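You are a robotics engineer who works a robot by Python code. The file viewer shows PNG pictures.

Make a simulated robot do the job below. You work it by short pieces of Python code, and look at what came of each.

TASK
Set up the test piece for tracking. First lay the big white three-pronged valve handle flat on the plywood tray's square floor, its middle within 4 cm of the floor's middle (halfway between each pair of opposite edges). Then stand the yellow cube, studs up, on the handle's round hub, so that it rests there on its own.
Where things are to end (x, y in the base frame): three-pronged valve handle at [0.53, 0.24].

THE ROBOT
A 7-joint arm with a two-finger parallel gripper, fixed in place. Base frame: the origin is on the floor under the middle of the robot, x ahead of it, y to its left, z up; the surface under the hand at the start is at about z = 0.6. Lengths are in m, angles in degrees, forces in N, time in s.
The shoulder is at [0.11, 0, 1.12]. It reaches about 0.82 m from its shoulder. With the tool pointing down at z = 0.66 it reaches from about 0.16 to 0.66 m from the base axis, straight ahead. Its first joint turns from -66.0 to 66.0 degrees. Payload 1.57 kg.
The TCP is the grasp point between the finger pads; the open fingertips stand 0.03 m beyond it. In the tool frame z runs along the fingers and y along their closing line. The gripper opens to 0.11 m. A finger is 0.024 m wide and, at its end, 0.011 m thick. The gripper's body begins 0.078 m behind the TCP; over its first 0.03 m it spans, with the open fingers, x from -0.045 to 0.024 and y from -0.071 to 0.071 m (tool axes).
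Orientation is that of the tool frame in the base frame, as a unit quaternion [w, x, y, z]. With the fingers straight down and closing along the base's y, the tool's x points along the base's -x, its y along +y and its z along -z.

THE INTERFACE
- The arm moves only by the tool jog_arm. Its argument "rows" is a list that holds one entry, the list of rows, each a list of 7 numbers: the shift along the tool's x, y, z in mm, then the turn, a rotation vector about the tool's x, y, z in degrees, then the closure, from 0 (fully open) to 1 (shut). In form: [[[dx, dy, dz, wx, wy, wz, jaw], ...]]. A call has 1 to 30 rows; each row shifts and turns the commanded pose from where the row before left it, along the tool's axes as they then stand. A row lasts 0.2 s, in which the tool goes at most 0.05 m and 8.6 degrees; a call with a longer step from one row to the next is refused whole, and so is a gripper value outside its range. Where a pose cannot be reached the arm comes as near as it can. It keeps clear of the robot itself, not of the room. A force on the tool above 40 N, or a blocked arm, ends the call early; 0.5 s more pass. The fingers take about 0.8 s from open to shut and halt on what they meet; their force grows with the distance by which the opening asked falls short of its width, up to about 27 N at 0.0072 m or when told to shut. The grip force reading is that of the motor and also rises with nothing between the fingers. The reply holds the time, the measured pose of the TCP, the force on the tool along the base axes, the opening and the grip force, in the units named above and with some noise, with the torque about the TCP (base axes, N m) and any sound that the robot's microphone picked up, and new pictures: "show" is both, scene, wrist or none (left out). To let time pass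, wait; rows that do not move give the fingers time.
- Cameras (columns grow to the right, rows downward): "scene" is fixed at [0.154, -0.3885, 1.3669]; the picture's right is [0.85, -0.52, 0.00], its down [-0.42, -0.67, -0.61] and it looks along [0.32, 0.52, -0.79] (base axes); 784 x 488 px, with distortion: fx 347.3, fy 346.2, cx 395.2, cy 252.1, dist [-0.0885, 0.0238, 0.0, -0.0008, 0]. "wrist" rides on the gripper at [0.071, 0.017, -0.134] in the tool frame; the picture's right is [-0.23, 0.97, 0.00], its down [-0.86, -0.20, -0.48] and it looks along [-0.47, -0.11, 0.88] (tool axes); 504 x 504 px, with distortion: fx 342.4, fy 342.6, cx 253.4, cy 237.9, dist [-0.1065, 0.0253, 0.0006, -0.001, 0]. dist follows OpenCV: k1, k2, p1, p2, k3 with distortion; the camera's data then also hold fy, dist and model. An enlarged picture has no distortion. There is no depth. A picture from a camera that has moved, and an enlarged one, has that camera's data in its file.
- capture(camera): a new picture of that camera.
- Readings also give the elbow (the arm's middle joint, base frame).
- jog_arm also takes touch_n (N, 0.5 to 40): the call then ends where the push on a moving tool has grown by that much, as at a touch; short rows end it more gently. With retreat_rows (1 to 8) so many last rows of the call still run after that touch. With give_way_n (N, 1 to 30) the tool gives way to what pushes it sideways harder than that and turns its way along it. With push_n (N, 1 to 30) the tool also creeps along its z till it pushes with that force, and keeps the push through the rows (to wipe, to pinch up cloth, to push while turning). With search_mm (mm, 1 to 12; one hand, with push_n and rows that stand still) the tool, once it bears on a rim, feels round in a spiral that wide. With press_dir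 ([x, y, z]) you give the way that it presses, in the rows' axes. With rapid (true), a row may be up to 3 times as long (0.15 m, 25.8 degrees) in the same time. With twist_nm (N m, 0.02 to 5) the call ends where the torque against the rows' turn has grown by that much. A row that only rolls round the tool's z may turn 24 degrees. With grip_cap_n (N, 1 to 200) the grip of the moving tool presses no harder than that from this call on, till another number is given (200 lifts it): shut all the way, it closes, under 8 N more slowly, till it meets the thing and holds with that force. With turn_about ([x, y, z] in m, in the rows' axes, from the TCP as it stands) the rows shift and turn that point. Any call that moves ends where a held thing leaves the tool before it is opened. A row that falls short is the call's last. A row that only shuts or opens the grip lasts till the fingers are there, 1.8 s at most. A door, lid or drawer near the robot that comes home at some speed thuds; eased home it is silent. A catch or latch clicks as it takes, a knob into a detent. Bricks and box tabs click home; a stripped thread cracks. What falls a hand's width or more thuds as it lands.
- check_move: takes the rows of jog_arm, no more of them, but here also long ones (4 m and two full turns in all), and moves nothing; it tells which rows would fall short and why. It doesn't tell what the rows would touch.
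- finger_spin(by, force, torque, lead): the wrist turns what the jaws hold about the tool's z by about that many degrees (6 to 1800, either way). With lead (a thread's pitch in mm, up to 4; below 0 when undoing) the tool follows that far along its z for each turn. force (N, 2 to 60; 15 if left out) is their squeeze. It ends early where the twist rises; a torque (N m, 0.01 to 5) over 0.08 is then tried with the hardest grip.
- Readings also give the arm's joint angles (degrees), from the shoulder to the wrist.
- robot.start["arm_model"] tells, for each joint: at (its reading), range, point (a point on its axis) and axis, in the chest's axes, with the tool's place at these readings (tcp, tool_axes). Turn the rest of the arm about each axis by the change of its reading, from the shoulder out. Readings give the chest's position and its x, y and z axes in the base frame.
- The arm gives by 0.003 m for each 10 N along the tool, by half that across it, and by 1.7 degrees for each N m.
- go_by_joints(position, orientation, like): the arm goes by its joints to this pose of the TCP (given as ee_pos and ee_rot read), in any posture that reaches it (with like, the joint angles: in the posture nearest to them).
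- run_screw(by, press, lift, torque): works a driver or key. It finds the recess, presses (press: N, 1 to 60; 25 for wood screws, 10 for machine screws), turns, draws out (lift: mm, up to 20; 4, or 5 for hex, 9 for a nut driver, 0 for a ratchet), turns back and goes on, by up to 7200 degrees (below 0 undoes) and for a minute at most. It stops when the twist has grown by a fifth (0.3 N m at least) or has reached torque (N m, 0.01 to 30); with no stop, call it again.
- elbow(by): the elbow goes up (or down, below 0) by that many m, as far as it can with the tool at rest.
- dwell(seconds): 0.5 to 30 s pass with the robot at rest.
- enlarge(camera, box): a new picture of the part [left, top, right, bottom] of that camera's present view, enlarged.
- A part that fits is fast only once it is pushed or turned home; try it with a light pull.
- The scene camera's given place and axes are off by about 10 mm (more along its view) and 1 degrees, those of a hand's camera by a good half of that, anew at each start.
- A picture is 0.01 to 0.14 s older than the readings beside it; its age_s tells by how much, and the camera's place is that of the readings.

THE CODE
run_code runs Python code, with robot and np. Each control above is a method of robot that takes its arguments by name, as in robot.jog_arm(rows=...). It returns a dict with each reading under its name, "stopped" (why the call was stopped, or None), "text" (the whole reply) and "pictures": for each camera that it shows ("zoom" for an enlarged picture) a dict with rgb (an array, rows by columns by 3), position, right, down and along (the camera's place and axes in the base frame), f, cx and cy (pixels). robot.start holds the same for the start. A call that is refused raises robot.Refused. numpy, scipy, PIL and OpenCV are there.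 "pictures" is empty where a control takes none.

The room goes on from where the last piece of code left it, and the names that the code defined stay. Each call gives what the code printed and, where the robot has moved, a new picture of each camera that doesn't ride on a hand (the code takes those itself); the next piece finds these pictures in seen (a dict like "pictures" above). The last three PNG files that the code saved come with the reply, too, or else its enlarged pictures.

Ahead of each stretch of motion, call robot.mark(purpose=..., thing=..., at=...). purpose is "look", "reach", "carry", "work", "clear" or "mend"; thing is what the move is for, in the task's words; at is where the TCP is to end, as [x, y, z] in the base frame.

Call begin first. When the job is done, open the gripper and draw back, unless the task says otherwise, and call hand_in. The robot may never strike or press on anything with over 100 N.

Request:
begin()

```text
The code runs in /workdir/runs/start0.
clock: 0.0
ee_pos: [0.4096, 0.2341, 0.8676]
ee_rot: [0.001, 0.0, 1.0, 0.0]
wrist_force: [-0.4, -0.3, 0.1]
ft_torque: [0.04, 0.01, 0.01]
finger_gap: 0.1099
grip_force: 0.1
joint angles: [-45.5, 48.2, -0.7, 111.7, 1.6, 20.1, 43.5]
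elbow: [0.3005, 0.1906, 1.3257]
chest position: [0.1107, -0.0007, 1.1201]
chest axes: [[1.0, 0.0, 0.0], [0.0, 1.0, 0.0], [0.0, 0.0, 1.0]]
at 0 s; pictures: scene
```

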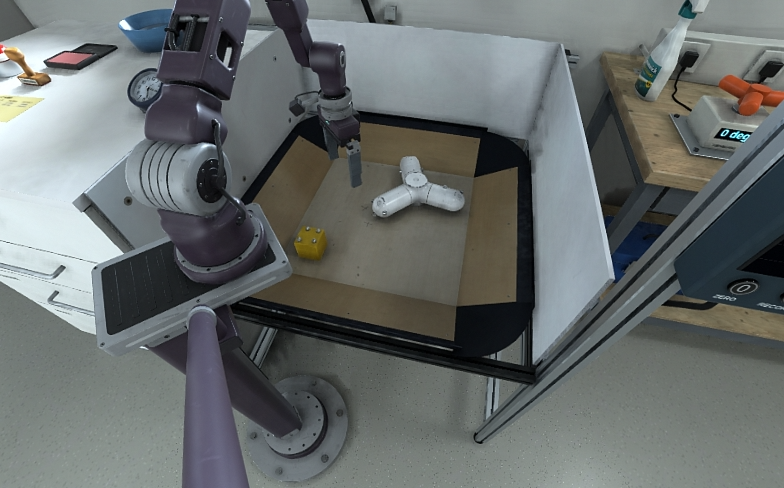

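```python
from PIL import Image
import json
print({k:v for k,v in robot.start.items() if k not in('pictures',)})
def save(p,name):
    Image.fromarray(p['rgb']).save(name)
s=robot.capture(camera='scene')['pictures']['scene']
print({k:v for k,v in s.items() if k!='rgb'})
w=robot.capture(camera='wrist')['pictures']['wrist']
print({k:v for k,v in w.items() if k!='rgb'})
save(w,'w0.png')
z=robot.enlarge(camera='scene',box=[230,90,550,370])['pictures']['zoom']
print({k:v for k,v in z.items() if k!='rgb'}, z['rgb'].shape)
save(z,'z0.png')
z1=robot.enlarge(camera='scene',box=[355,140,485,240])['pictures']['zoom']
save(z1,'z1.png')
```

```text
{'stopped': None, 'text': 'clock: 0.0\nee_pos: [0.4096, 0.2341, 0.8676]\nee_rot: [0.001, 0.0, 1.0, 0.0]\nwrist_force: [-0.4, -0.3, 0.1]\nft_torque: [0.04, 0.01, 0.01]\nfinger_gap: 0.1099\ngrip_force: 0.1\njoint angles: [-45.5, 48.2, -0.7, 111.7, 1.6, 20.1, 43.5]\nelbow: [0.3005, 0.1906, 1.3257]\nchest position: [0.1107, -0.0007, 1.1201]\nchest axes: [[1.0, 0.0, 0.0], [0.0, 1.0, 0.0], [0.0, 0.0, 1.0]]', 'clock': 0.0, 'ee_pos': [0.4096, 0.2341, 0.8676], 'ee_rot': [0.001, 0.0, 1.0, 0.0], 'wrist_force': [-0.4, -0.3, 0.1], 'ft_torque': [0.04, 0.01, 0.01], 'finger_gap': 0.1099, 'grip_force': 0.1, 'joint angles': [-45.5, 48.2, -0.7, 111.7, 1.6, 20.1, 43.5], 'elbow': [0.3005, 0.1906, 1.3257], 'chest position': [0.1107, -0.0007, 1.1201], 'chest axes': [[1.0, 0.0, 0.0], [0.0, 1.0, 0.0], [0.0, 0.0, 1.0]], 'arm_model': {'at': [-45.48, 48.15, -0.71, 111.71, 1.55, 20.14, 43.54], 'range': [[-64.0, 64.0], [-84.0, 118.0], [-147.0, 147.0], [2.0, 147.0], [-164.0, 164.0], [-115.0, 115.0], [-172.0, 172.0]], 'point': [[0.0, 0.0, -0.114], [0.0, 0.0, 0.0], [0.0527, 0.0536, 0.0673], [0.1886, 0.1912, 0.2044], [0.2258, 0.2277, 0.1405], [0.2991, 0.2334, -0.0151], [0.2991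, 0.2334, -0.0791]], 'axis': [[0.0, 0.0, -1.0], [-0.713, 0.7012, 0.0], [0.5224, 0.5311, 0.6671], [-0.7071, 0.707, -0.0092], [0.2496, 0.2373, -0.9388], [-0.6889, 0.7248, 0.0001], [0.0, 0.0001, -1.0]], 'slides': [False, False, False, False, False, False, False], 'tcp': [0.2991, 0.2334, -0.2521], 'tool_axes': [[-1.0, -0.0001, 0.0], [-0.0001, 1.0, 0.0001], [0.0, 0.0001, -1.0]]}}
{'position': array([ 0.154 , -0.3885,  1.3669]), 'right': array([ 0.8518, -0.5239,  0.    ]), 'down': array([-0.4152, -0.6749, -0.61  ]), 'along': array([ 0.3196,  0.5196, -0.7924]), 'f': 347.3, 'cx': 395.2, 'cy': 252.1, 'fy': 346.2, 'dist': array([-0.0885,  0.0238,  0.    , -0.0008,  0.    ]), 'model': 'radial', 'age_s': 0.055}
{'position': array([0.3389, 0.251 , 1.0011]), 'right': array([ 2.264e-01,  9.741e-01, -7.000e-04]), 'down': array([ 0.8559, -0.1986,  0.4773]), 'along': array([ 0.4648, -0.1087, -0.8787]), 'f': 342.4, 'cx': 253.4, 'cy': 237.9, 'fy': 342.6, 'dist': array([-0.1065,  0.0253,  0.0006, -0.001 ,  0.    ]), 'model': 'radial', 'age_s': 0.046}
{'position': array([ 0.154 , -0.3885,  1.3669]), 'right': array([ 0.8518, -0.5239,  0.    ]), 'down': array([-0.4152, -0.6749, -0.61  ]), 'along': array([ 0.3196,  0.5196, -0.7924]), 'f': 584.0, 'cx': 400.7, 'cy': 283.7, 'age_s': 0.055} (488, 784, 3)
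at 0 s; pictures: w0.png, z0.png, z1.png
```

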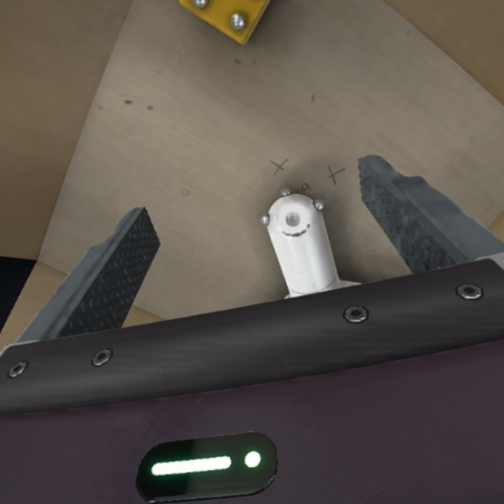

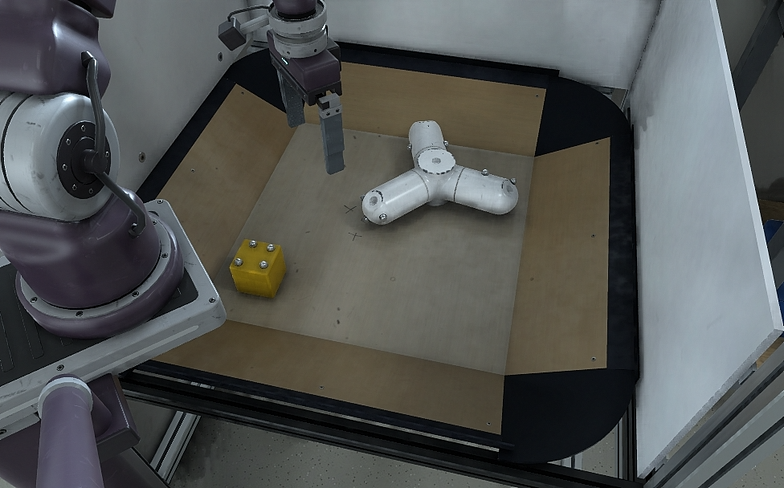

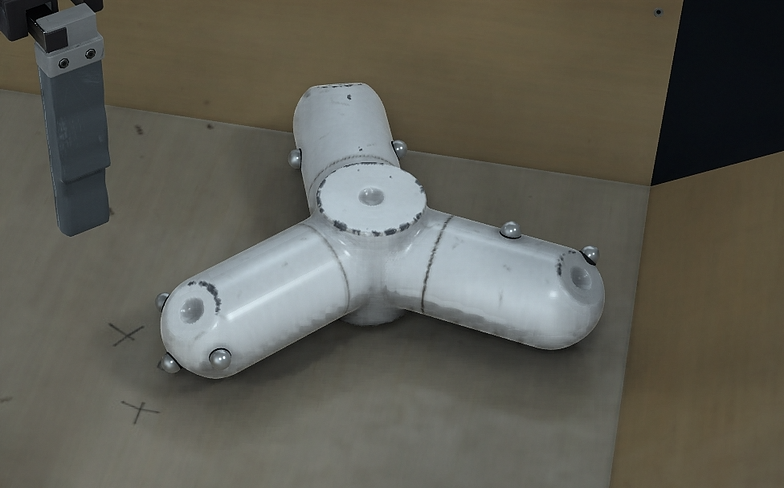

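```python
import cv2
def zoom(cam,box,name):
    z=robot.enlarge(camera=cam,box=box)['pictures']['zoom']; save(z,name); print(name,{k:v for k,v in z.items() if k!='rgb'},z['rgb'].shape); return z
zh=zoom('scene',[365,150,475,225],'zh.png')
zc=zoom('scene',[275,215,345,270],'zc.png')
zw=zoom('wrist',[230,160,380,310],'zw.png')
print({k:v for k,v in z1.items() if k!='rgb'})
```

```text
zh.png {'position': array([ 0.154 , -0.3885,  1.3669]), 'right': array([ 0.8518, -0.5239,  0.    ]), 'down': array([-0.4152, -0.6749, -0.61  ]), 'along': array([ 0.3196,  0.5196, -0.7924]), 'f': 2215.8, 'cx': 230.9, 'cy': 661.8, 'age_s': 0.055} (488, 784, 3)
zc.png {'position': array([ 0.154 , -0.3885,  1.3669]), 'right': array([ 0.8518, -0.5239,  0.    ]), 'down': array([-0.4152, -0.6749, -0.61  ]), 'along': array([ 0.3196,  0.5196, -0.7924]), 'f': 3041.7, 'cx': 1144.2, 'cy': 329.5, 'age_s': 0.055} (488, 784, 3)
zw.png {'position': array([0.3389, 0.251 , 1.0011]), 'right': array([ 2.264e-01,  9.741e-01, -7.000e-04]), 'down': array([ 0.8559, -0.1986,  0.4773]), 'along': array([ 0.4648, -0.1087, -0.8787]), 'f': 1127.8, 'cx': 77.5, 'cy': 262.1, 'age_s': 0.046} (504, 504, 3)
{'position': array([ 0.154 , -0.3885,  1.3669]), 'right': array([ 0.8518, -0.5239,  0.    ]), 'down': array([-0.4152, -0.6749, -0.61  ]), 'along': array([ 0.3196,  0.5196, -0.7924]), 'f': 1662.8, 'cx': 270.4, 'cy': 546.6, 'age_s': 0.055}
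at 0 s; pictures: zh.png, zc.png, zw.png
```

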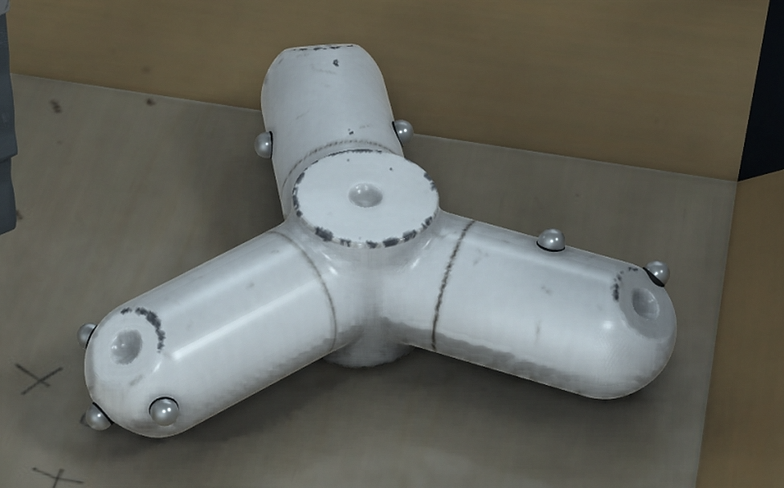

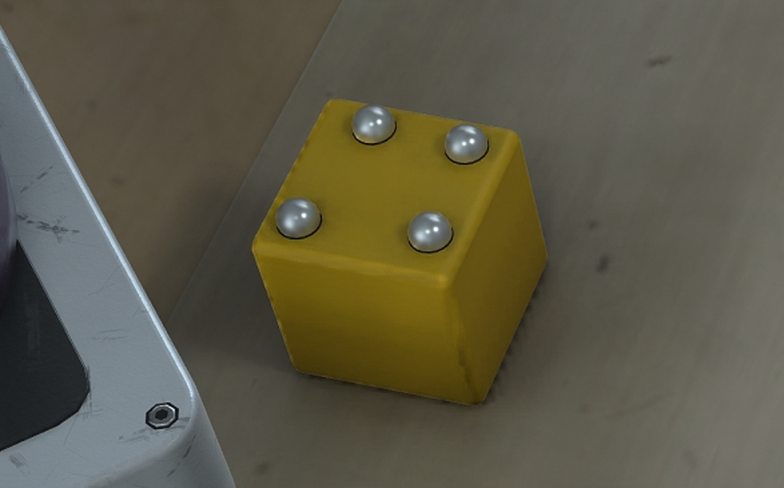

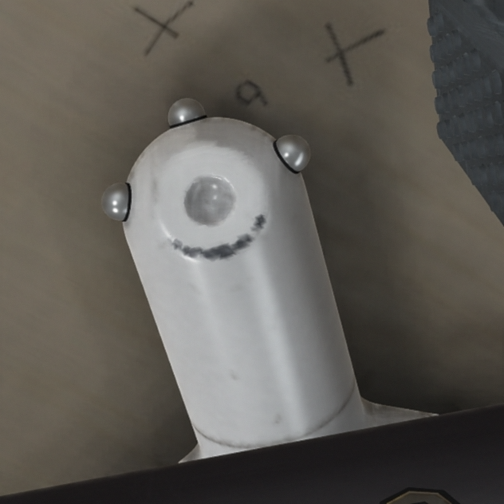

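```python
def ray(p,uv):
    uv=np.array(uv,float)
    fy=p.get('fy',p['f'])
    if 'dist' in p:
        K=np.array([[p['f'],0,p['cx']],[0,fy,p['cy']],[0,0,1]])
        x,y=cv2.undistortPoints(uv.reshape(1,1,2),K,np.array(p['dist'],float)).ravel()
    else:
        x=(uv[0]-p['cx'])/p['f']; y=(uv[1]-p['cy'])/fy
    d=x*np.array(p['right'])+y*np.array(p['down'])+np.array(p['along'])
    return np.array(p['position'],float), d/np.linalg.norm(d)
def atz(p,uv,zz):
    o,d=ray(p,uv); return o+d*(zz-o[2])/d[2]
def tri(*obs):
    A=np.zeros((3,3));b=np.zeros(3)
    rs=[ray(p,uv) for p,uv in obs]
    for o,d in rs:
        M=np.eye(3)-np.outer(d,d);A+=M;b+=M@o
    X=np.linalg.solve(A,b)
    return X,[round(1000*float(np.linalg.norm(np.cross(X-o,d))),1) for o,d in rs]
def proj(p,X):
    v=np.array(X)-np.array(p['position'])
    x=v@p['right']/(v@p['along']);y=v@p['down']/(v@p['along'])
    if 'dist' in p:
        k1,k2,p1,p2,k3=p['dist'];r2=x*x+y*y;f=1+k1*r2+k2*r2*r2
        x,y=x*f+2*p1*x*y+p2*(r2+2*x*x),y*f+p1*(r2+2*y*y)+2*p2*x*y
    return np.array([p['cx']+p['f']*x,p['cy']+p.get('fy',p['f'])*y])
np.set_printoptions(precision=4,suppress=True)
print('X1',tri((zw,(341,52)),(z1,(127,336))))
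print('X2',tri((zw,(163,27)),(z1,(140,409))))
print('dimple',tri((zw,(210,200)),(zh,(126,346))))
print('s1',tri((zw,(116,202)),(zh,(163,411))))
print('s2',tri((zw,(186,113)),(zh,(96,417))))
print('s3',tri((zw,(293,152)),(zh,(87,335))))
print('spot',tri((w,(128,102)),(z,(338,322))))
for n,uv in dict(a=(373,124),b=(466,144),c=(298,218),d=(430,231)).items():
    print(n,tri((w,(238,21)),(zc,uv)),tri((w,(201,3)),(zc,uv)))
for uv in [(533,157),(504,375),(300,122),(226,320)]:
    print(uv,atz(z,uv,0.6))
print(atz(w,(38,261),0.6))
zw2=zoom('wrist',[160,0,300,110],'zw2.png')
zf=zoom('scene',[300,90,390,200],'zf.png')
```

```text
X1 (array([0.4837, 0.3168, 0.5928]), [5.9, 5.9])
X2 (array([0.4591, 0.2542, 0.5945]), [5.7, 5.7])
dimple (array([0.5004, 0.2572, 0.6585]), [5.9, 5.9])
s1 (array([0.501 , 0.2255, 0.6438]), [6.0, 6.0])
s2 (array([0.4824, 0.2557, 0.6228]), [6.0, 6.0])
s3 (array([0.497 , 0.2884, 0.6415]), [6.2, 6.2])
spot (array([0.345 , 0.1032, 0.5959]), [5.0, 5.0])
a (array([0.2917, 0.2494, 0.6739]), [17.1, 17.1]) (array([0.2812, 0.2246, 0.702 ]), [11.5, 11.5])
b (array([0.303 , 0.2457, 0.6584]), [3.9, 3.9]) (array([0.2917, 0.2196, 0.6898]), [1.4, 1.4])
c (array([0.2754, 0.2513, 0.6423]), [30.6, 30.6]) (array([0.2646, 0.2245, 0.6727]), [23.8, 23.8])
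d (array([0.2926, 0.2471, 0.6231]), [11.3, 11.3]) (array([0.2807, 0.2185, 0.6586]), [5.1, 5.1])
(533, 157) [0.8542 0.2474 0.6   ]
(504, 375) [ 0.5042 -0.1108  0.6   ]
(300, 122) [0.5078 0.5916 0.6   ]
(226, 320) [0.19   0.1974 0.6   ]
[ 0.5176 -0.1101  0.6   ]
zw2.png {'position': array([0.3389, 0.251 , 1.0011]), 'right': array([ 0.2264,  0.9741, -0.0007]), 'down': array([ 0.8559, -0.1986,  0.4773]), 'along': array([ 0.4648, -0.1087, -0.8787]), 'f': 1164.9, 'cx': 336.0, 'cy': 902.0, 'age_s': 0.046} (504, 504, 3)
zf.png {'position': array([ 0.154 , -0.3885,  1.3669]), 'right': array([ 0.8518, -0.5239,  0.    ]), 'down': array([-0.4152, -0.6749, -0.61  ]), 'along': array([ 0.3196,  0.5196, -0.7924]), 'f': 1483.1, 'cx': 611.3, 'cy': 711.9, 'age_s': 0.055} (488, 784, 3)
at 0 s; pictures: zw2.png, zf.png
```

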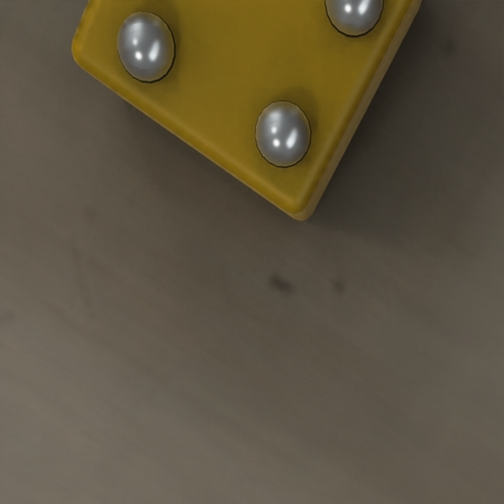

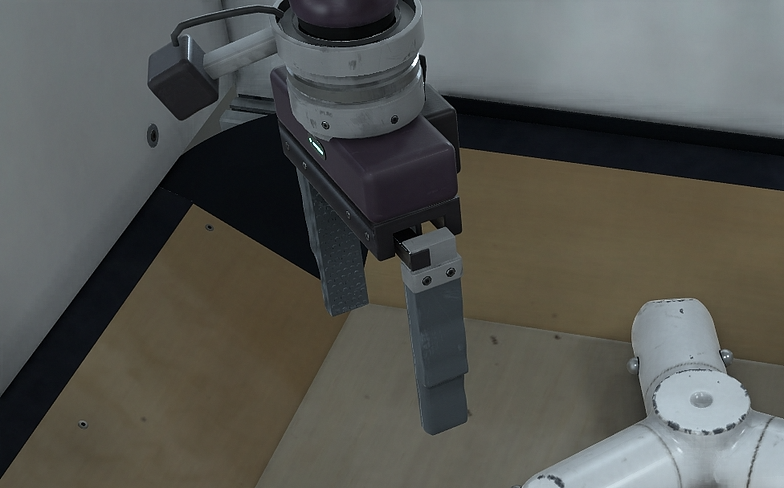

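```python
zt=zoom('scene',[318,135,378,195],'zt.png')
tcp=np.array([0.4096,0.2341,0.8676])
im=zt['rgb'].copy(); im2=w['rgb'].copy()
im2=cv2.resize(im2,None,fx=2,fy=2,interpolation=cv2.INTER_CUBIC)
for sy in (-1,1):
  for yy in (0.055,0.066):
    for sx in (-1,1):
        X=tcp+[sx*0.012,sy*yy,-0.03]
        u=proj(zt,X);u2=proj(w,X);print(sy,yy,sx,u,u2)
        cv2.circle(im,tuple(int(round(a)) for a in u),2,(255,0,0),-1)
        cv2.circle(im2,tuple(int(round(2*a+0.5)) for a in u2),2,(255,0,0),-1)
Image.fromarray(im).save('a.png');Image.fromarray(im2).save('b.png')
```

```text
zt.png {'position': array([ 0.154 , -0.3885,  1.3669]), 'right': array([ 0.8518, -0.5239,  0.    ]), 'down': array([-0.4152, -0.6749, -0.61  ]), 'along': array([ 0.3196,  0.5196, -0.7924]), 'f': 2748.3, 'cx': 769.4, 'cy': 942.6, 'age_s': 0.055} (488, 784, 3)
-1 0.055 -1 [457.6316 382.8668] [146.0264 212.2865]
-1 0.055 1 [530.8631 353.9959] [161.73   250.4945]
-1 0.066 -1 [475.5039 404.7413] [127.0236 216.6592]
-1 0.066 1 [549.0898 375.4514] [143.5948 254.2569]
1 0.055 -1 [292.1382 180.3139] [355.4976 166.3817]
1 0.055 1 [361.9669 155.1813] [359.7513 209.7216]
1 0.066 -1 [276.8057 161.5479] [377.3802 161.8285]
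1 0.066 1 [346.3081 136.7486] [380.3588 205.5111]
at 0 s; pictures: zt.png, a.png, b.png
```

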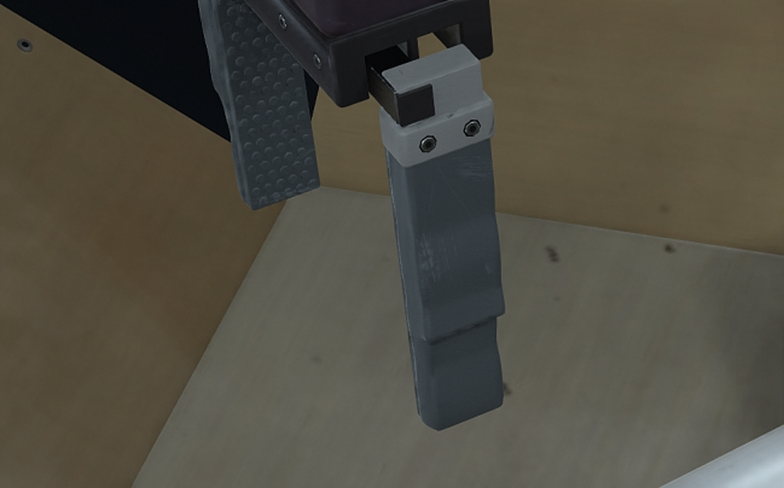

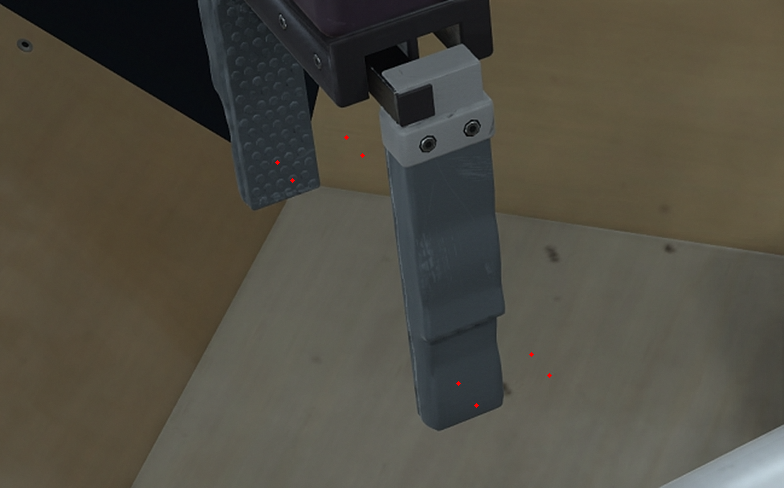

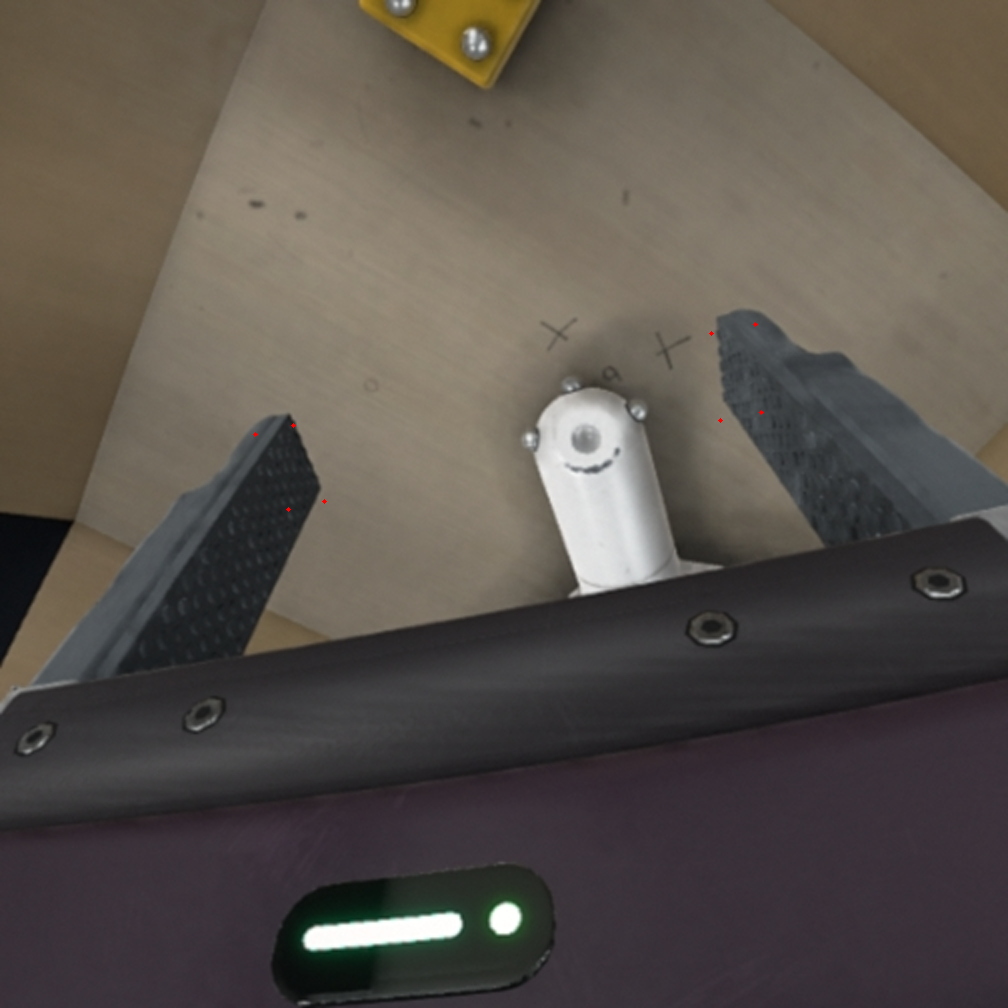

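```python
zs3=zoom('scene',[335,225,475,320],'zs3.png')
zw3=zoom('wrist',[20,80,220,280],'zw3.png')
zw4=zoom('wrist',[300,20,504,224],'zw4.png')
```

```text
zs3.png {'position': array([ 0.154 , -0.3885,  1.3669]), 'right': array([ 0.8518, -0.5239,  0.    ]), 'down': array([-0.4152, -0.6749, -0.61  ]), 'along': array([ 0.3196,  0.5196, -0.7924]), 'f': 1765.8, 'cx': 341.1, 'cy': 139.1, 'age_s': 0.055} (488, 784, 3)
zw3.png {'position': array([0.3389, 0.251 , 1.0011]), 'right': array([ 0.2264,  0.9741, -0.0007]), 'down': array([ 0.8559, -0.1986,  0.4773]), 'along': array([ 0.4648, -0.1087, -0.8787]), 'f': 797.7, 'cx': 581.8, 'cy': 397.8, 'age_s': 0.046} (504, 504, 3)
zw4.png {'position': array([0.3389, 0.251 , 1.0011]), 'right': array([ 0.2264,  0.9741, -0.0007]), 'down': array([ 0.8559, -0.1986,  0.4773]), 'along': array([ 0.4648, -0.1087, -0.8787]), 'f': 752.5, 'cx': -102.8, 'cy': 530.8, 'age_s': 0.046} (504, 504, 3)
at 0 s; pictures: zs3.png, zw3.png, zw4.png
```

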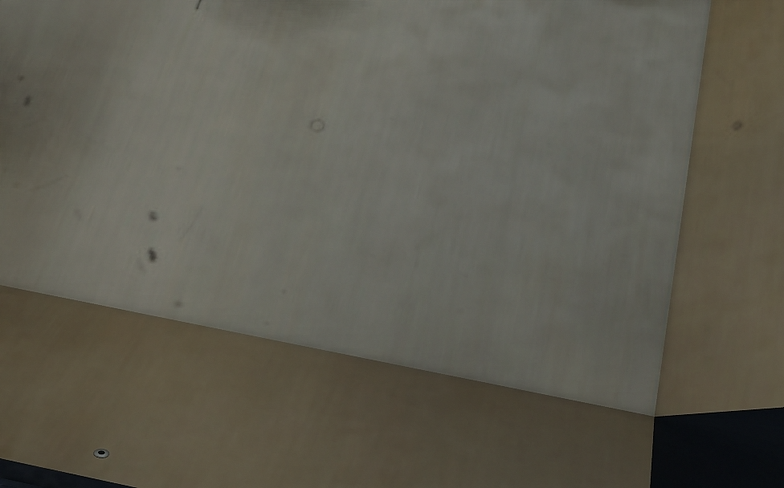

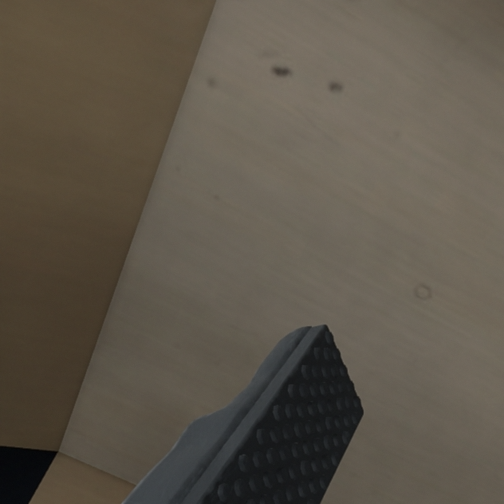

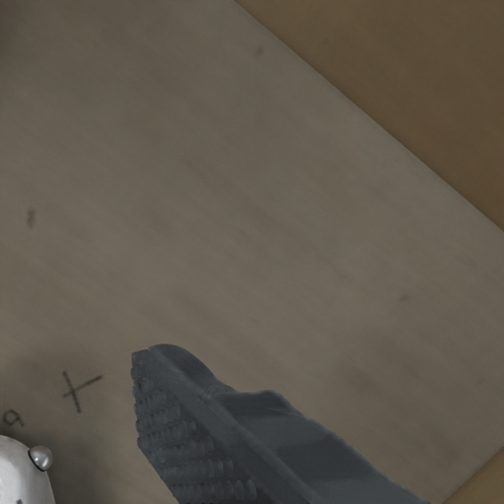

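```python
from scipy.optimize import least_squares
from scipy.spatial.transform import Rotation as Rot
def isscene(p): return abs(p['position'][2]-1.3669)<1e-3 and abs(p['position'][1]+0.3885)<1e-3
def corr(p,c):
    c6=c[:6] if isscene(p) else c[6:12]
    R=np.stack([p['right'],p['down'],p['along']],1)
    R2=R@Rot.from_rotvec(c6[3:]).as_matrix()
    q={k:v for k,v in p.items()}
    q['position']=np.array(p['position'])+R@c6[:3]
    q['right'],q['down'],q['along']=R2.T
    return q
floor_obs={'X1':[(zw,(341,52)),(z1,(127,336))],'X2':[(zw,(163,27)),(z1,(140,409))],
 'sp1':[(zw3,(281,71)),(zs3,(152.5,255.5))],'sp2':[(zw3,(335.5,87)),(zs3,(153,216))],'sp3':[(zw3,(211.5,83)),(zs3,(178,304))],
 'o':[(zw3,(423,292)),(zs3,(317.5,125.5))],'cS':[(zw3,(60,452)),(zs3,(654.5,416.5))],
 'sp4':[(zw2,(281,283)),(zc,(603,264))],'sp5':[(zw2,(338,287)),(zc,(592,225))],'sp6':[(zw4,(31,217)),(zc,(658,61))],
 'cE':[(zh,(738,181))],'cN':[(zt,(294,185))]}
free_obs={'dim':[(zw,(210,200)),(zh,(126,346))],'s1':[(zw,(117,202)),(zh,(163,411))],'s2':[(zw,(186,116)),(zh,(97,417))],'s3':[(zw,(292,153)),(zh,(90,337))],
 'cb':[(zw2,(283,132)),(zc,(466,144))],'cd':[(zw2,(146,46)),(zc,(430,231))],'ca':[(zw2,(354,3)),(zc,(373,124))]}
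known=[(zt,(440,431),tcp+[-0.012,-0.066,-0.03]),(zt,(505,404),tcp+[0.012,-0.066,-0.03]),
 (zt,(252,210),tcp+[-0.012,0.055,-0.03]),(zt,(320,187),tcp+[0.012,0.055,-0.03]),
 (zw3,(326,325),tcp+[-0.012,-0.055,-0.03]),(zw3,(364,412),tcp+[0.012,-0.055,-0.03]),
 (zw4,(132,352),tcp+[-0.012,0.055,-0.03]),(zw4,(138,443),tcp+[0.012,0.055,-0.03])]
def BA(zf_prior=(0.6,0.004)):
    fk=list(floor_obs);gk=list(free_obs)
    x0=[0]*12+[0.6]
    for k in fk: x0+=list(atz(*floor_obs[k][0],0.6)[:2])
    for k in gk: x0+=list(tri(*free_obs[k])[0])
    def unpack(x):
        P={}
        for i,k in enumerate(fk):P[k]=np.array([x[13+2*i],x[14+2*i],x[12]])
        o=13+2*len(fk)
        for i,k in enumerate(gk):P[k]=np.array(x[o+3*i:o+3*i+3])
        return P
    def res(x):
        r=list(x[:12]/np.array([.007,.007,.012,.012,.012,.012,.004,.004,.006,.007,.007,.007]))
        r.append((x[12]-zf_prior[0])/zf_prior[1])
        P=unpack(x)
        for D in(floor_obs,free_obs):
            for k,ob in D.items():
                for p,uv in ob: r+=list((proj(corr(p,x),P[k])-uv)/p['f']/0.0012)
        for p,uv,X in known: r+=list((proj(corr(p,x),X)-uv)/p['f']/(0.0015 if isscene(p) else 0.005))
        return np.array(r)
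    so=least_squares(res,np.array(x0,float),x_scale=0.01)
    return so.x[:12],so.x[12],unpack(so.x),so
C,zfl,P,so=BA()
print(C,zfl,so.cost,np.abs(so.fun).max())
for k,v in P.items():print(k,v)
print('mid',(P['cS']+P['cN'])/2, np.linalg.norm(P['cS']-P['cE']),np.linalg.norm(P['cN']-P['cE']))
for zz in (0.66,0.67,0.68,0.69): print(zz,atz(corr(zh,C),(366,197),zz))
print('dimple R',atz(corr(zh,C),(645,303),P['dim'][2]))
print('bottom of hub front',atz(corr(zh,C),(368,367),zfl))
for uv in[(330,99),(519,130),(448,279),(251,243)]:print(atz(corr(zc,C),uv,P['cb'][2]-0.002))
for uv in[(297,373),(481,405),(548,262)]:print(atz(corr(zc,C),uv,zfl))
```

```text
[ 0.0029 -0.002  -0.0038  0.0067  0.0112  0.0023  0.0003  0.0028  0.0028
 -0.0056 -0.0037  0.0058] 0.6000097206056957 7.016025589227308 1.661744461677814
X1 [0.4936 0.3133 0.6   ]
X2 [0.4692 0.2517 0.6   ]
sp1 [0.3546 0.1026 0.6   ]
sp2 [0.3671 0.1248 0.6   ]
sp3 [0.3518 0.0687 0.6   ]
o [0.4744 0.1313 0.6   ]
cS [ 0.5203 -0.1121  0.6   ]
sp4 [0.3445 0.2324 0.6   ]
sp5 [0.3495 0.249  0.6   ]
sp6 [0.4002 0.3041 0.6   ]
cE [0.8831 0.2493 0.6   ]
cN [0.5288 0.598  0.6   ]
dim [0.5105 0.255  0.6627]
s1 [0.5113 0.2237 0.6475]
s2 [0.4934 0.2531 0.6282]
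s3 [0.5085 0.2856 0.6446]
cb [0.3134 0.244  0.6664]
cd [0.2898 0.2173 0.6668]
ca [0.2932 0.2662 0.6665]
mid [0.5246 0.243  0.6   ] 0.512073808350337 0.49707223611941775
0.66 [0.664  0.2855 0.66  ]
0.67 [0.6569 0.276  0.67  ]
0.68 [0.6497 0.2665 0.68  ]
0.69 [0.6426 0.257  0.69  ]
dimple R [0.7306 0.153  0.6627]
bottom of hub front [0.6361 0.2368 0.6   ]
[0.2858 0.2852 0.6644]
[0.3305 0.2424 0.6644]
[0.2873 0.1993 0.6644]
[0.2428 0.2432 0.6644]
[0.2429 0.2429 0.6   ]
[0.2871 0.2006 0.6   ]
[0.33   0.2424 0.6   ]
at 0 s; pictures: none, as the robot has not moved
```

```python
from scipy.spatial.transform import Slerp
def q2R(q): return Rot.from_quat([q[1],q[2],q[3],q[0]])
R0=Rot.from_matrix(np.diag([-1.,1,-1]))
def ori(yaw,lean=0):
    # lean>0: fingertips point outward (+x at yaw 0)
    return Rot.from_euler('z',yaw,degrees=True)*Rot.from_euler('y',-lean,degrees=True)*R0
def rows_from(p,R,poses):
    rows=[]
    for p2,R2,j in poses:
        d=R.inv().apply(np.array(p2)-p)*1000
        wv=(R.inv()*R2).as_rotvec(degrees=True)
        rows.append([round(float(a),3) for a in list(d)+list(wv)]+[float(j)])
        p,R=np.array(p2),R2
    return rows
st=robot.start
def cur(): return np.array(st['ee_pos']),q2R(st['ee_rot'])
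hub=np.array([0.650,0.267]); uA=(P['dim'][:2]-hub);uA/=np.linalg.norm(uA);yawA=np.degrees(np.arctan2(-uA[1],-uA[0]));print(yawA)
for lean in(0,5,10,15):
    g=np.r_[hub+0.045*uA,0.648]
    r=robot.check_move(rows=[rows_from(*cur(),[(g+[0,0,0.08],ori(yawA,lean),0),(g,ori(yawA,lean),0)])])
    print(lean,g,r['text'])
for yaw in(-45,45):
    r=robot.check_move(rows=[rows_from(*cur(),[([0.2866,0.2425,0.75],ori(yaw),0),([0.2866,0.2425,0.645],ori(yaw),0),([0.2866,0.2425,0.76],ori(yaw),0),([0.53,0.24,0.76],ori(yaw),0),([0.53,0.24,0.72],ori(yaw),0)])])
    print(yaw,r['text'])
```

```text
4.930249199896925
0 [0.6052 0.2631 0.648 ] would fall short: row 2 (row 2: the arm is stretched; short by 0.045 m and 0.0 degrees; no clear posture reaches the last pose from here; it does with the tool turned by [23.0, -19.0, 0.0] degrees about the base axes)
5 [0.6052 0.2631 0.648 ] every row is in reach
10 [0.6052 0.2631 0.648 ] every row is in reach
15 [0.6052 0.2631 0.648 ] every row is in reach
-45 every row is in reach
45 every row is in reach
at 0 s; pictures: scene
```

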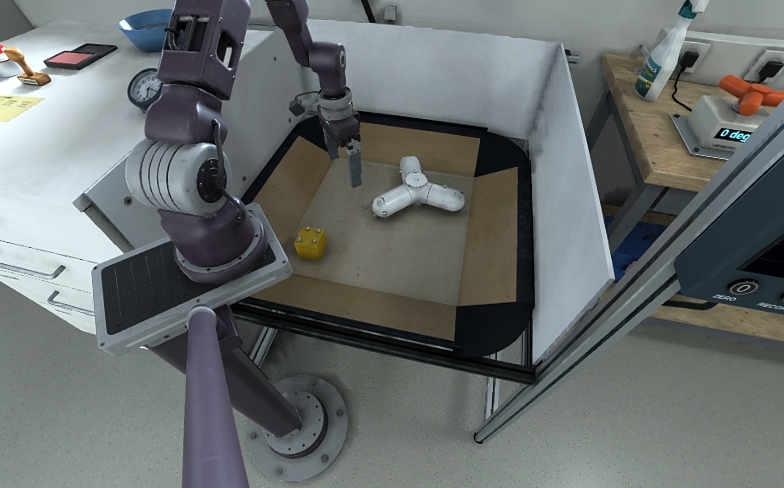

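```python
def ease(t): return t*t*(3-2*t)
def bez(ps,t):
    ps=[np.array(a,float) for a in ps]
    while len(ps)>1: ps=[a*(1-t)+b*t for a,b in zip(ps[:-1],ps[1:])]
    return ps[0]
def curve(ctrl,Ra,Rb,n,ja,jb,rspan=(0,1),jspan=(0,1)):
    ts=np.linspace(0,1,400);pts=np.array([bez(ctrl,t) for t in ts])
    L=np.r_[0,np.cumsum(np.linalg.norm(np.diff(pts,axis=0),axis=1))];L/=max(L[-1],1e-9)
    sl=Slerp([0,1],Rot.concatenate([Ra,Rb]));out=[]
    for i in range(1,n+1):
        e=ease(i/n);t=np.interp(e,L,ts)
        er=np.clip((e-rspan[0])/(rspan[1]-rspan[0]),0,1);ej=np.clip((e-jspan[0])/(jspan[1]-jspan[0]),0,1)
        out.append((bez(ctrl,t),sl(er),ja+(jb-ja)*ej))
    return out
def go(poses,**kw):
    global st
    rows=rows_from(*cur(),poses)
    st=robot.jog_arm(rows=[rows],**kw);print(st['text']);return st
Rg=ori(yawA,12);zt_=Rg.apply([0,0,1])
g=np.r_[hub+0.048*uA,0.645];pre=g-0.095*zt_
p,R=cur()
robot.mark(purpose='reach',thing='three-pronged valve handle',at=[round(float(a),4) for a in g])
go(curve([p,pre-0.07*zt_,pre],R,Rg,11,0,0.1),show='wrist')
w1=st['pictures']['wrist'];save(w1,'w1.png')
zw5=zoom('wrist',[130,100,390,360],'zw5.png')
zs5=zoom('scene',[350,125,480,225],'zs5.png')
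```

```text
clock: 2.6
ee_pos: [0.5816, 0.2609, 0.7382]
ee_rot: [0.102, -0.043, 0.994, 0.003]
wrist_force: [0.9, 0.2, -0.9]
ft_torque: [-0.01, -0.01, -0.02]
finger_gap: 0.0991
grip_force: 0.0
joint angles: [-38.0, 79.1, -3.1, 69.2, -9.2, 22.0, 41.0]
elbow: [0.3755, 0.2053, 1.1587]
joints allow a turn about the tool's z of: [170.0, -260.0]
chest position: [0.1107, -0.0007, 1.1201]
chest axes: [[1.0, 0.0, 0.0], [0.0, 1.0, 0.0], [0.0, 0.0, 1.0]]
zw5.png {'position': array([0.4838, 0.2686, 0.8557]), 'right': array([0.1366, 0.9896, 0.0444]), 'down': array([ 0.7534, -0.1329,  0.6439]), 'along': array([ 0.6432, -0.0546, -0.7638]), 'f': 641.9, 'cx': 238.3, 'cy': 267.9, 'age_s': 0.055} (504, 504, 3)
zs5.png {'position': array([ 0.154 , -0.3885,  1.3669]), 'right': array([ 0.8517, -0.5239,  0.    ]), 'down': array([-0.4152, -0.6749, -0.61  ]), 'along': array([ 0.3196,  0.5196, -0.7924]), 'f': 1653.9, 'cx': 295.3, 'cy': 617.8, 'age_s': 0.03} (488, 784, 3)
at 3 s; pictures: scene, w1.png, zw5.png, zs5.png
```

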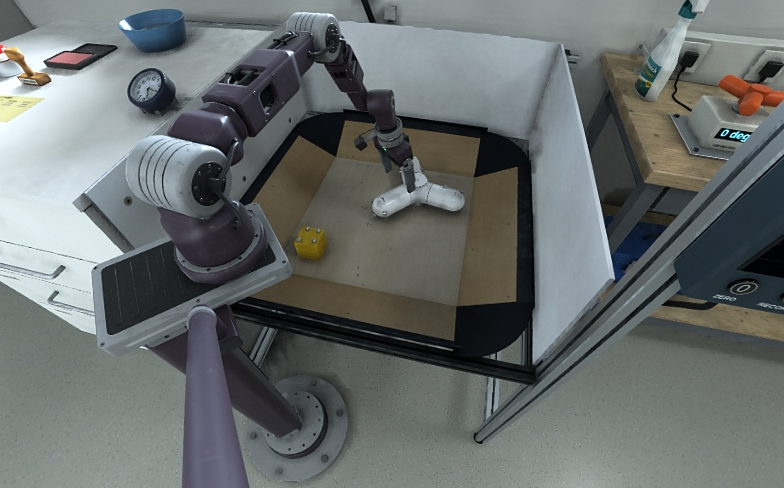

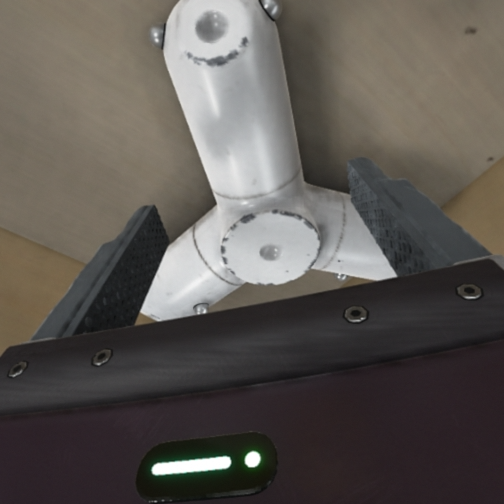

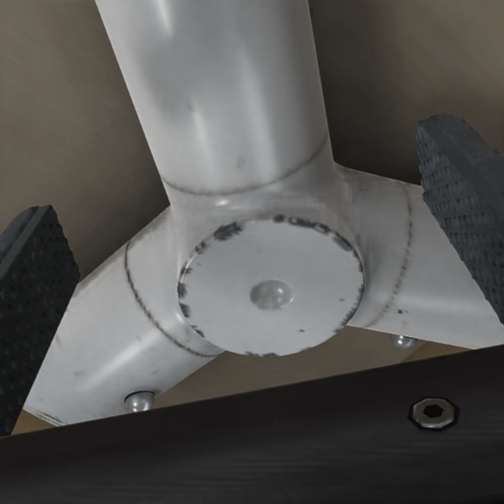

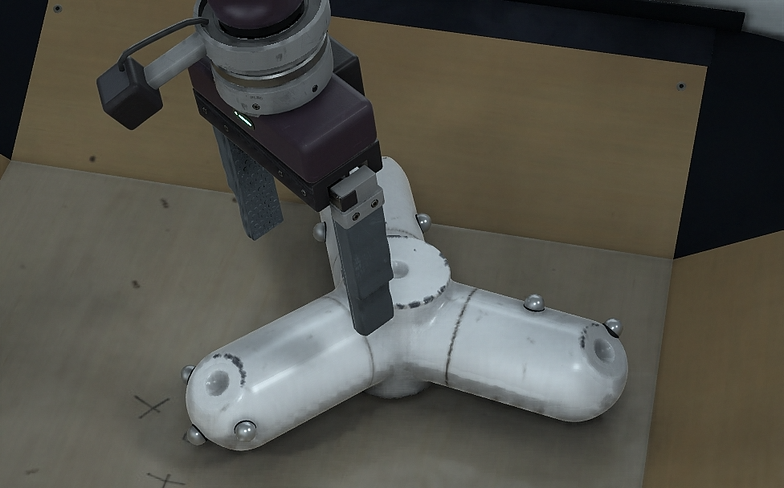

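```python
p,R=cur()
hg=0.0991/2
known+=[(zs5,(363,336),p+R.apply([0.012,-hg-0.011,0.03])),(zs5,(395,317),p+R.apply([-0.012,-hg-0.011,0.03])),
        (zs5,(253,240),p+R.apply([0.012,hg,0.03])),(zs5,(284,223),p+R.apply([-0.012,hg,0.03]))]
free_obs['dim'].append((w1,(210,26)))
free_obs['s1'].append((w1,(160,36)))
free_obs['hub']=[(zh,(366,195)),(zw5,(272,295))]
free_obs['sR']=[(zh,(551,241)),(zw5,(139,403))]
floor_obs['sp7']=[(w1,(470,30)),(zs5,(165,203.5))]
C,zfl,P,so=BA()
print(C,zfl,so.cost,np.abs(so.fun).max())
for k in ['dim','s1','s2','s3','hub','sR','cS','cN','cE','ca','cb','cd']:print(k,P[k])
q=corr(zw5,C);q1=corr(w1,C)
for uv in[(178,290),(364,280),(270,216),(275,357)]:print('rim',atz(q,uv,P['hub'][2]))
for uv in[(163,179),(330,135),(171,205),(334,163),(97,0),(309,0)]:print('side',atz(q,uv,0.641))
print('seam top',atz(q,(245,190),0.671))
```

```text
[ 0.0019 -0.041  -0.0104 -0.0374  0.0127 -0.0009  0.0027  0.0045  0.0041
  0.001  -0.0168  0.014 ] 0.5984709470728036 730.9321210750096 30.48070611835713
dim [0.5125 0.2526 0.6566]
s1 [0.5144 0.2218 0.6383]
s2 [0.4942 0.2507 0.6225]
s3 [0.51   0.2835 0.6386]
hub [0.6524 0.2643 0.6795]
sR [0.7108 0.1977 0.6737]
cS [ 0.517  -0.1167  0.5985]
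cN [0.5179 0.5734 0.5985]
cE [0.8717 0.2364 0.5985]
ca [0.2924 0.267  0.6614]
cb [0.3127 0.2442 0.6623]
cd [0.2886 0.2176 0.664 ]
rim [0.6437 0.2306 0.6795]
rim [0.6521 0.2987 0.6795]
rim [0.617  0.2682 0.6795]
rim [0.6871 0.2613 0.6795]
side [0.6194 0.2289 0.641 ]
side [0.612  0.2946 0.641 ]
side [0.6319 0.2292 0.641 ]
side [0.6244 0.2953 0.641 ]
side [0.5502 0.2237 0.641 ]
side [0.5618 0.2911 0.641 ]
seam top [0.6107 0.261  0.671 ]
at 3 s; pictures: none, as the robot has not moved
```

```python
del floor_obs['sp7']
C,zfl,P,so=BA()
print(C,zfl,so.cost,np.abs(so.fun).max())
for uv in[(470,30),(490,159)]: print(proj(corr(zs5,C),atz(corr(w1,C),uv,zfl)))
for k in ['dim','s1','s2','s3','hub','sR','cS','cN','cE','ca','cb','cd']:print(k,P[k])
q=corr(zw5,C);q1=corr(w1,C)
for uv in[(178,290),(364,280),(270,216),(275,357)]:print('rim',atz(q,uv,P['hub'][2]))
for uv in[(163,179),(330,135),(171,205),(334,163),(97,0),(309,0)]:print('side',atz(q,uv,0.644))
print('seam top',atz(q,(245,190),0.672))
```

```text
[-0.0002 -0.0006 -0.0097  0.0064  0.0151  0.0051  0.0015  0.0024  0.002
 -0.0079 -0.0099  0.0097] 0.5993657488095852 14.459706439757795 1.8305760212553397
[134.9768 284.2335]
[235.3024 199.2102]
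dim [0.5106 0.253  0.6637]
s1 [0.513  0.2229 0.6448]
s2 [0.4939 0.2519 0.6277]
s3 [0.5092 0.2845 0.6442]
hub [0.6515 0.265  0.6812]
sR [0.712  0.1982 0.6747]
cS [ 0.5193 -0.1159  0.5994]
cN [0.5311 0.5982 0.5994]
cE [0.8863 0.2466 0.5994]
ca [0.293  0.2665 0.6654]
cb [0.3131 0.2441 0.6654]
cd [0.2893 0.2175 0.6657]
rim [0.6424 0.2312 0.6812]
rim [0.6505 0.2993 0.6812]
rim [0.6153 0.2685 0.6812]
rim [0.6861 0.2621 0.6812]
side [0.6176 0.2296 0.644 ]
side [0.6098 0.2947 0.644 ]
side [0.6301 0.2299 0.644 ]
side [0.6222 0.2955 0.644 ]
side [0.5488 0.2241 0.644 ]
side [0.5599 0.2908 0.644 ]
seam top [0.6096 0.2613 0.672 ]
at 3 s; pictures: none, as the robot has not moved
```

```python
floor_obs['sp7']=[(w1,(470,30)),(zs5,(135,284))]
hub=np.array([0.6505,0.265])
g=np.r_[hub+0.043*uA,0.644]
p,R=cur()
robot.mark(purpose='reach',thing='three-pronged valve handle',at=[round(float(a),4) for a in g])
ps=curve([p,g],R,Rg,7,0.1,0.2,jspan=(0.6,1))+[(g,Rg,1)]
go(ps,show='wrist')
w2=st['pictures']['wrist'];save(w2,'w2.png')
zs6=zoom('scene',[350,140,480,240],'zs6.png')
```

```text
clock: 5.5
ee_pos: [0.6085, 0.2612, 0.6442]
ee_rot: [0.107, -0.041, 0.993, 0.004]
wrist_force: [-0.8, -0.6, 0.1]
ft_torque: [0.02, 0.0, -0.01]
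finger_gap: 0.0653
grip_force: 26.9
joint angles: [-34.2, 99.7, 1.7, 39.6, -15.0, 30.7, 41.2]
elbow: [0.3784, 0.1833, 1.0386]
joints allow a turn about the tool's z of: [150.0, -240.0]
chest position: [0.1107, -0.0007, 1.1201]
chest axes: [[1.0, 0.0, 0.0], [0.0, 1.0, 0.0], [0.0, 0.0, 1.0]]
zs6.png {'position': array([ 0.154 , -0.3885,  1.3669]), 'right': array([ 0.8518, -0.5239,  0.    ]), 'down': array([-0.4152, -0.6749, -0.61  ]), 'along': array([ 0.3196,  0.5196, -0.7924]), 'f': 1662.8, 'cx': 295.0, 'cy': 546.6, 'age_s': 0.05} (488, 784, 3)
at 6 s; pictures: scene, w2.png, zs6.png
```

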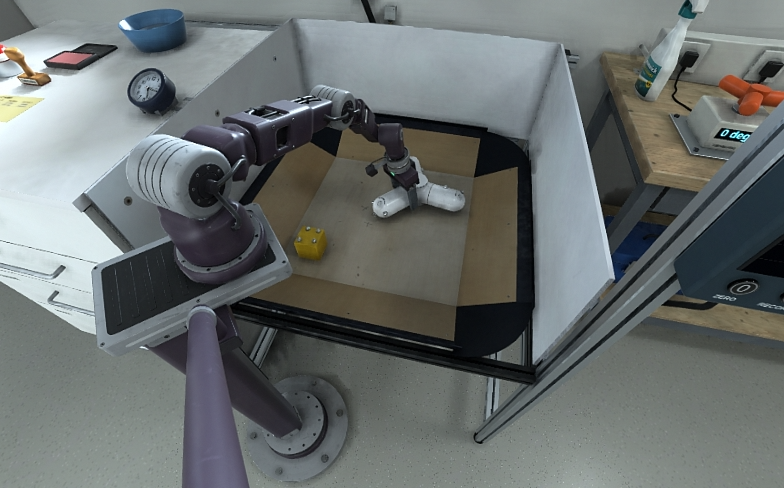

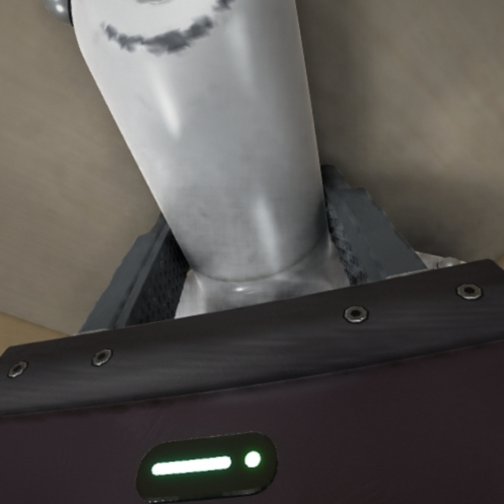

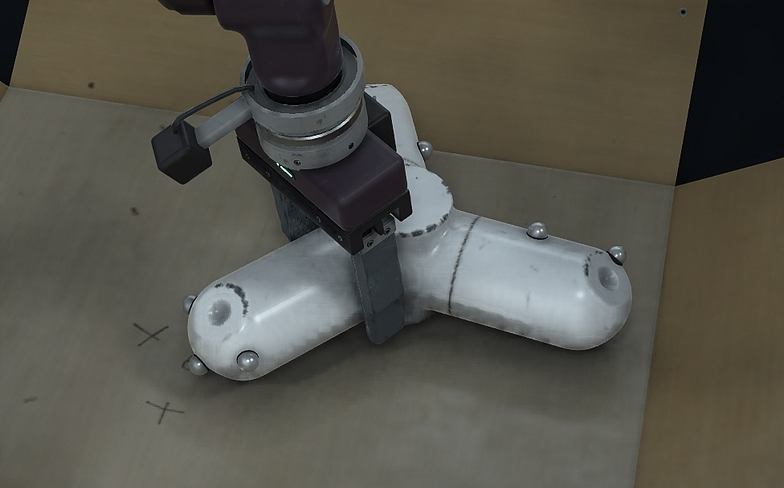

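```python
target=np.array([0.529,0.240])
gp=g+np.r_[target-hub,0]
robot.mark(purpose='carry',thing='three-pronged valve handle',at=[round(float(a),4) for a in gp])
p,R=cur()
up=g+[-0.008,-0.002,0.028]
go(curve([p,p+[0,0,0.018],up],R,Rg,5,1,1),show='wrist')
w3=st['pictures']['wrist'];save(w3,'w3.png')
zs7=zoom('scene',[350,140,480,240],'zs7.png')
```

```text
clock: 6.9
ee_pos: [0.5982, 0.2583, 0.6713]
ee_rot: [0.101, -0.045, 0.994, 0.005]
wrist_force: [0.5, -0.4, -3.3]
ft_torque: [0.01, 0.15, -0.01]
finger_gap: 0.0653
grip_force: 26.5
joint angles: [-35.3, 92.1, -0.6, 52.4, -12.1, 25.8, 40.8]
elbow: [0.3824, 0.1934, 1.0788]
joints allow a turn about the tool's z of: [160.0, -250.0]
chest position: [0.1108, -0.0007, 1.1201]
chest axes: [[1.0, 0.0, -0.0001], [0.0, 1.0, 0.0], [0.0001, 0.0, 1.0]]
zs7.png {'position': array([ 0.154 , -0.3885,  1.3669]), 'right': array([ 0.8517, -0.5239,  0.    ]), 'down': array([-0.4152, -0.6749, -0.61  ]), 'along': array([ 0.3196,  0.5196, -0.7924]), 'f': 1662.8, 'cx': 295.0, 'cy': 546.6, 'age_s': 0.055} (488, 784, 3)
at 7 s; pictures: scene, w3.png, zs7.png
```

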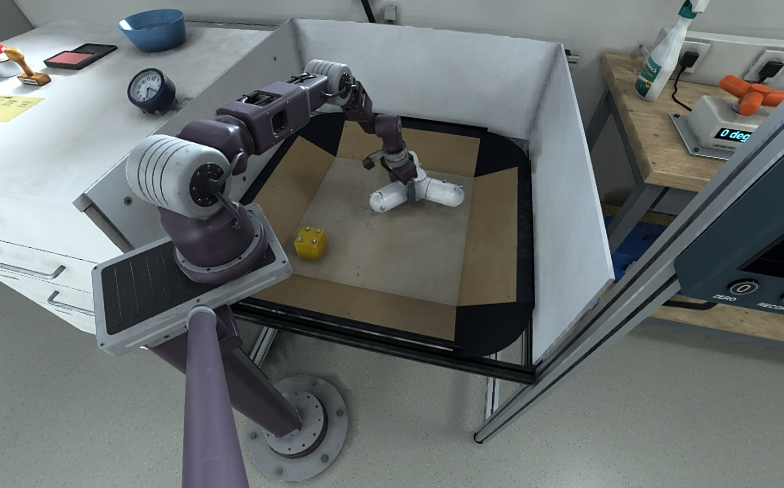

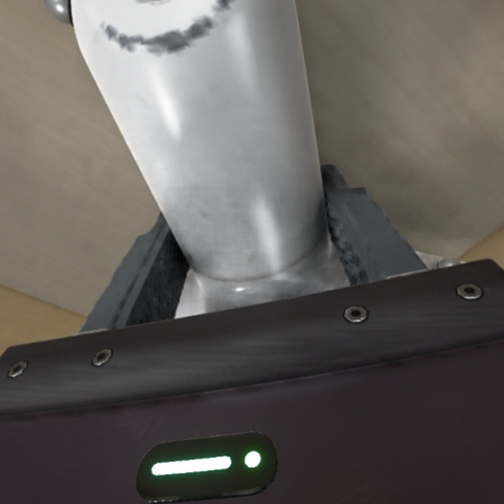

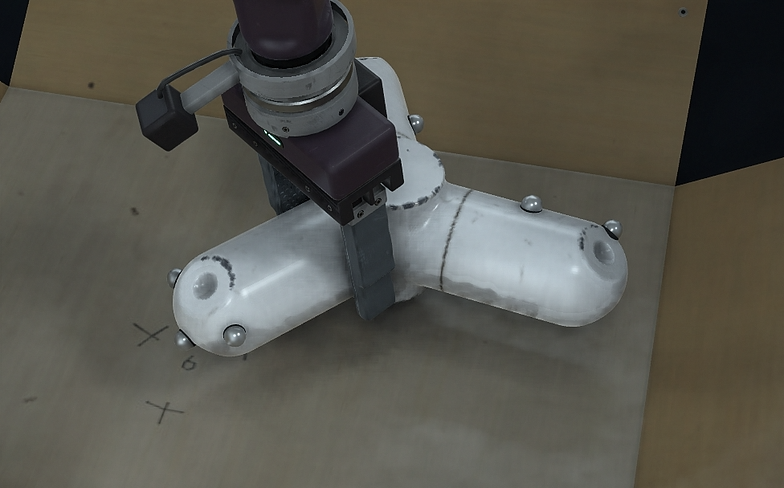

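```python
p,R=cur()
e=gp+[0,0,0.008]
go(curve([p,p+[-0.04,-0.008,0.008],e+[0,0,0.035],e],R,Rg,10,1,1))
p,R=cur()
ps=[(np.r_[gp[:2],p[2]-0.002*i],R,1) for i in range(1,8)]
go(ps,touch_n=3,show='wrist')
w4=st['pictures']['wrist'];save(w4,'w4.png')
zs8=zoom('scene',[320,160,460,260],'zs8.png')
```

```text
clock: 9.3
ee_pos: [0.4868, 0.2367, 0.6512]
ee_rot: [0.106, -0.044, 0.993, 0.003]
wrist_force: [0.4, -0.3, -3.4]
ft_torque: [-0.03, 0.15, 0.01]
finger_gap: 0.0653
grip_force: 27.0
joint angles: [-47.6, 86.7, -8.3, 86.5, -0.2, -2.1, 42.9]
elbow: [0.3402, 0.2476, 1.1134]
joints allow a turn about the tool's z of: [190.0, -290.0]
chest position: [0.1107, -0.0007, 1.1201]
chest axes: [[1.0, 0.0, -0.0001], [0.0, 1.0, 0.0], [0.0001, 0.0, 1.0]]
clock: 10.9
ee_pos: [0.4875, 0.2371, 0.6447]
ee_rot: [0.107, -0.044, 0.993, 0.004]
wrist_force: [0.1, 0.3, -2.7]
ft_torque: [-0.02, 0.07, 0.03]
finger_gap: 0.0653
grip_force: 26.2
joint angles: [-47.7, 88.0, -8.4, 85.4, -0.1, -2.3, 43.0]
elbow: [0.3378, 0.2494, 1.1053]
joints allow a turn about the tool's z of: [190.0, -290.0]
chest position: [0.1107, -0.0007, 1.1201]
chest axes: [[1.0, 0.0, 0.0], [0.0, 1.0, 0.0], [0.0, 0.0, 1.0]]
stopped in row 6: the force on the tool changed by as much as was asked; the commanded pose now lies on the row's line, as far along as the tool got
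zs8.png {'position': array([ 0.154 , -0.3885,  1.3669]), 'right': array([ 0.8518, -0.5239,  0.    ]), 'down': array([-0.4152, -0.6749, -0.61  ]), 'along': array([ 0.3196,  0.5196, -0.7924]), 'f': 1674.8, 'cx': 417.0, 'cy': 449.9, 'age_s': 0.042} (488, 784, 3)
at 11 s; pictures: scene, w4.png, zs8.png
```

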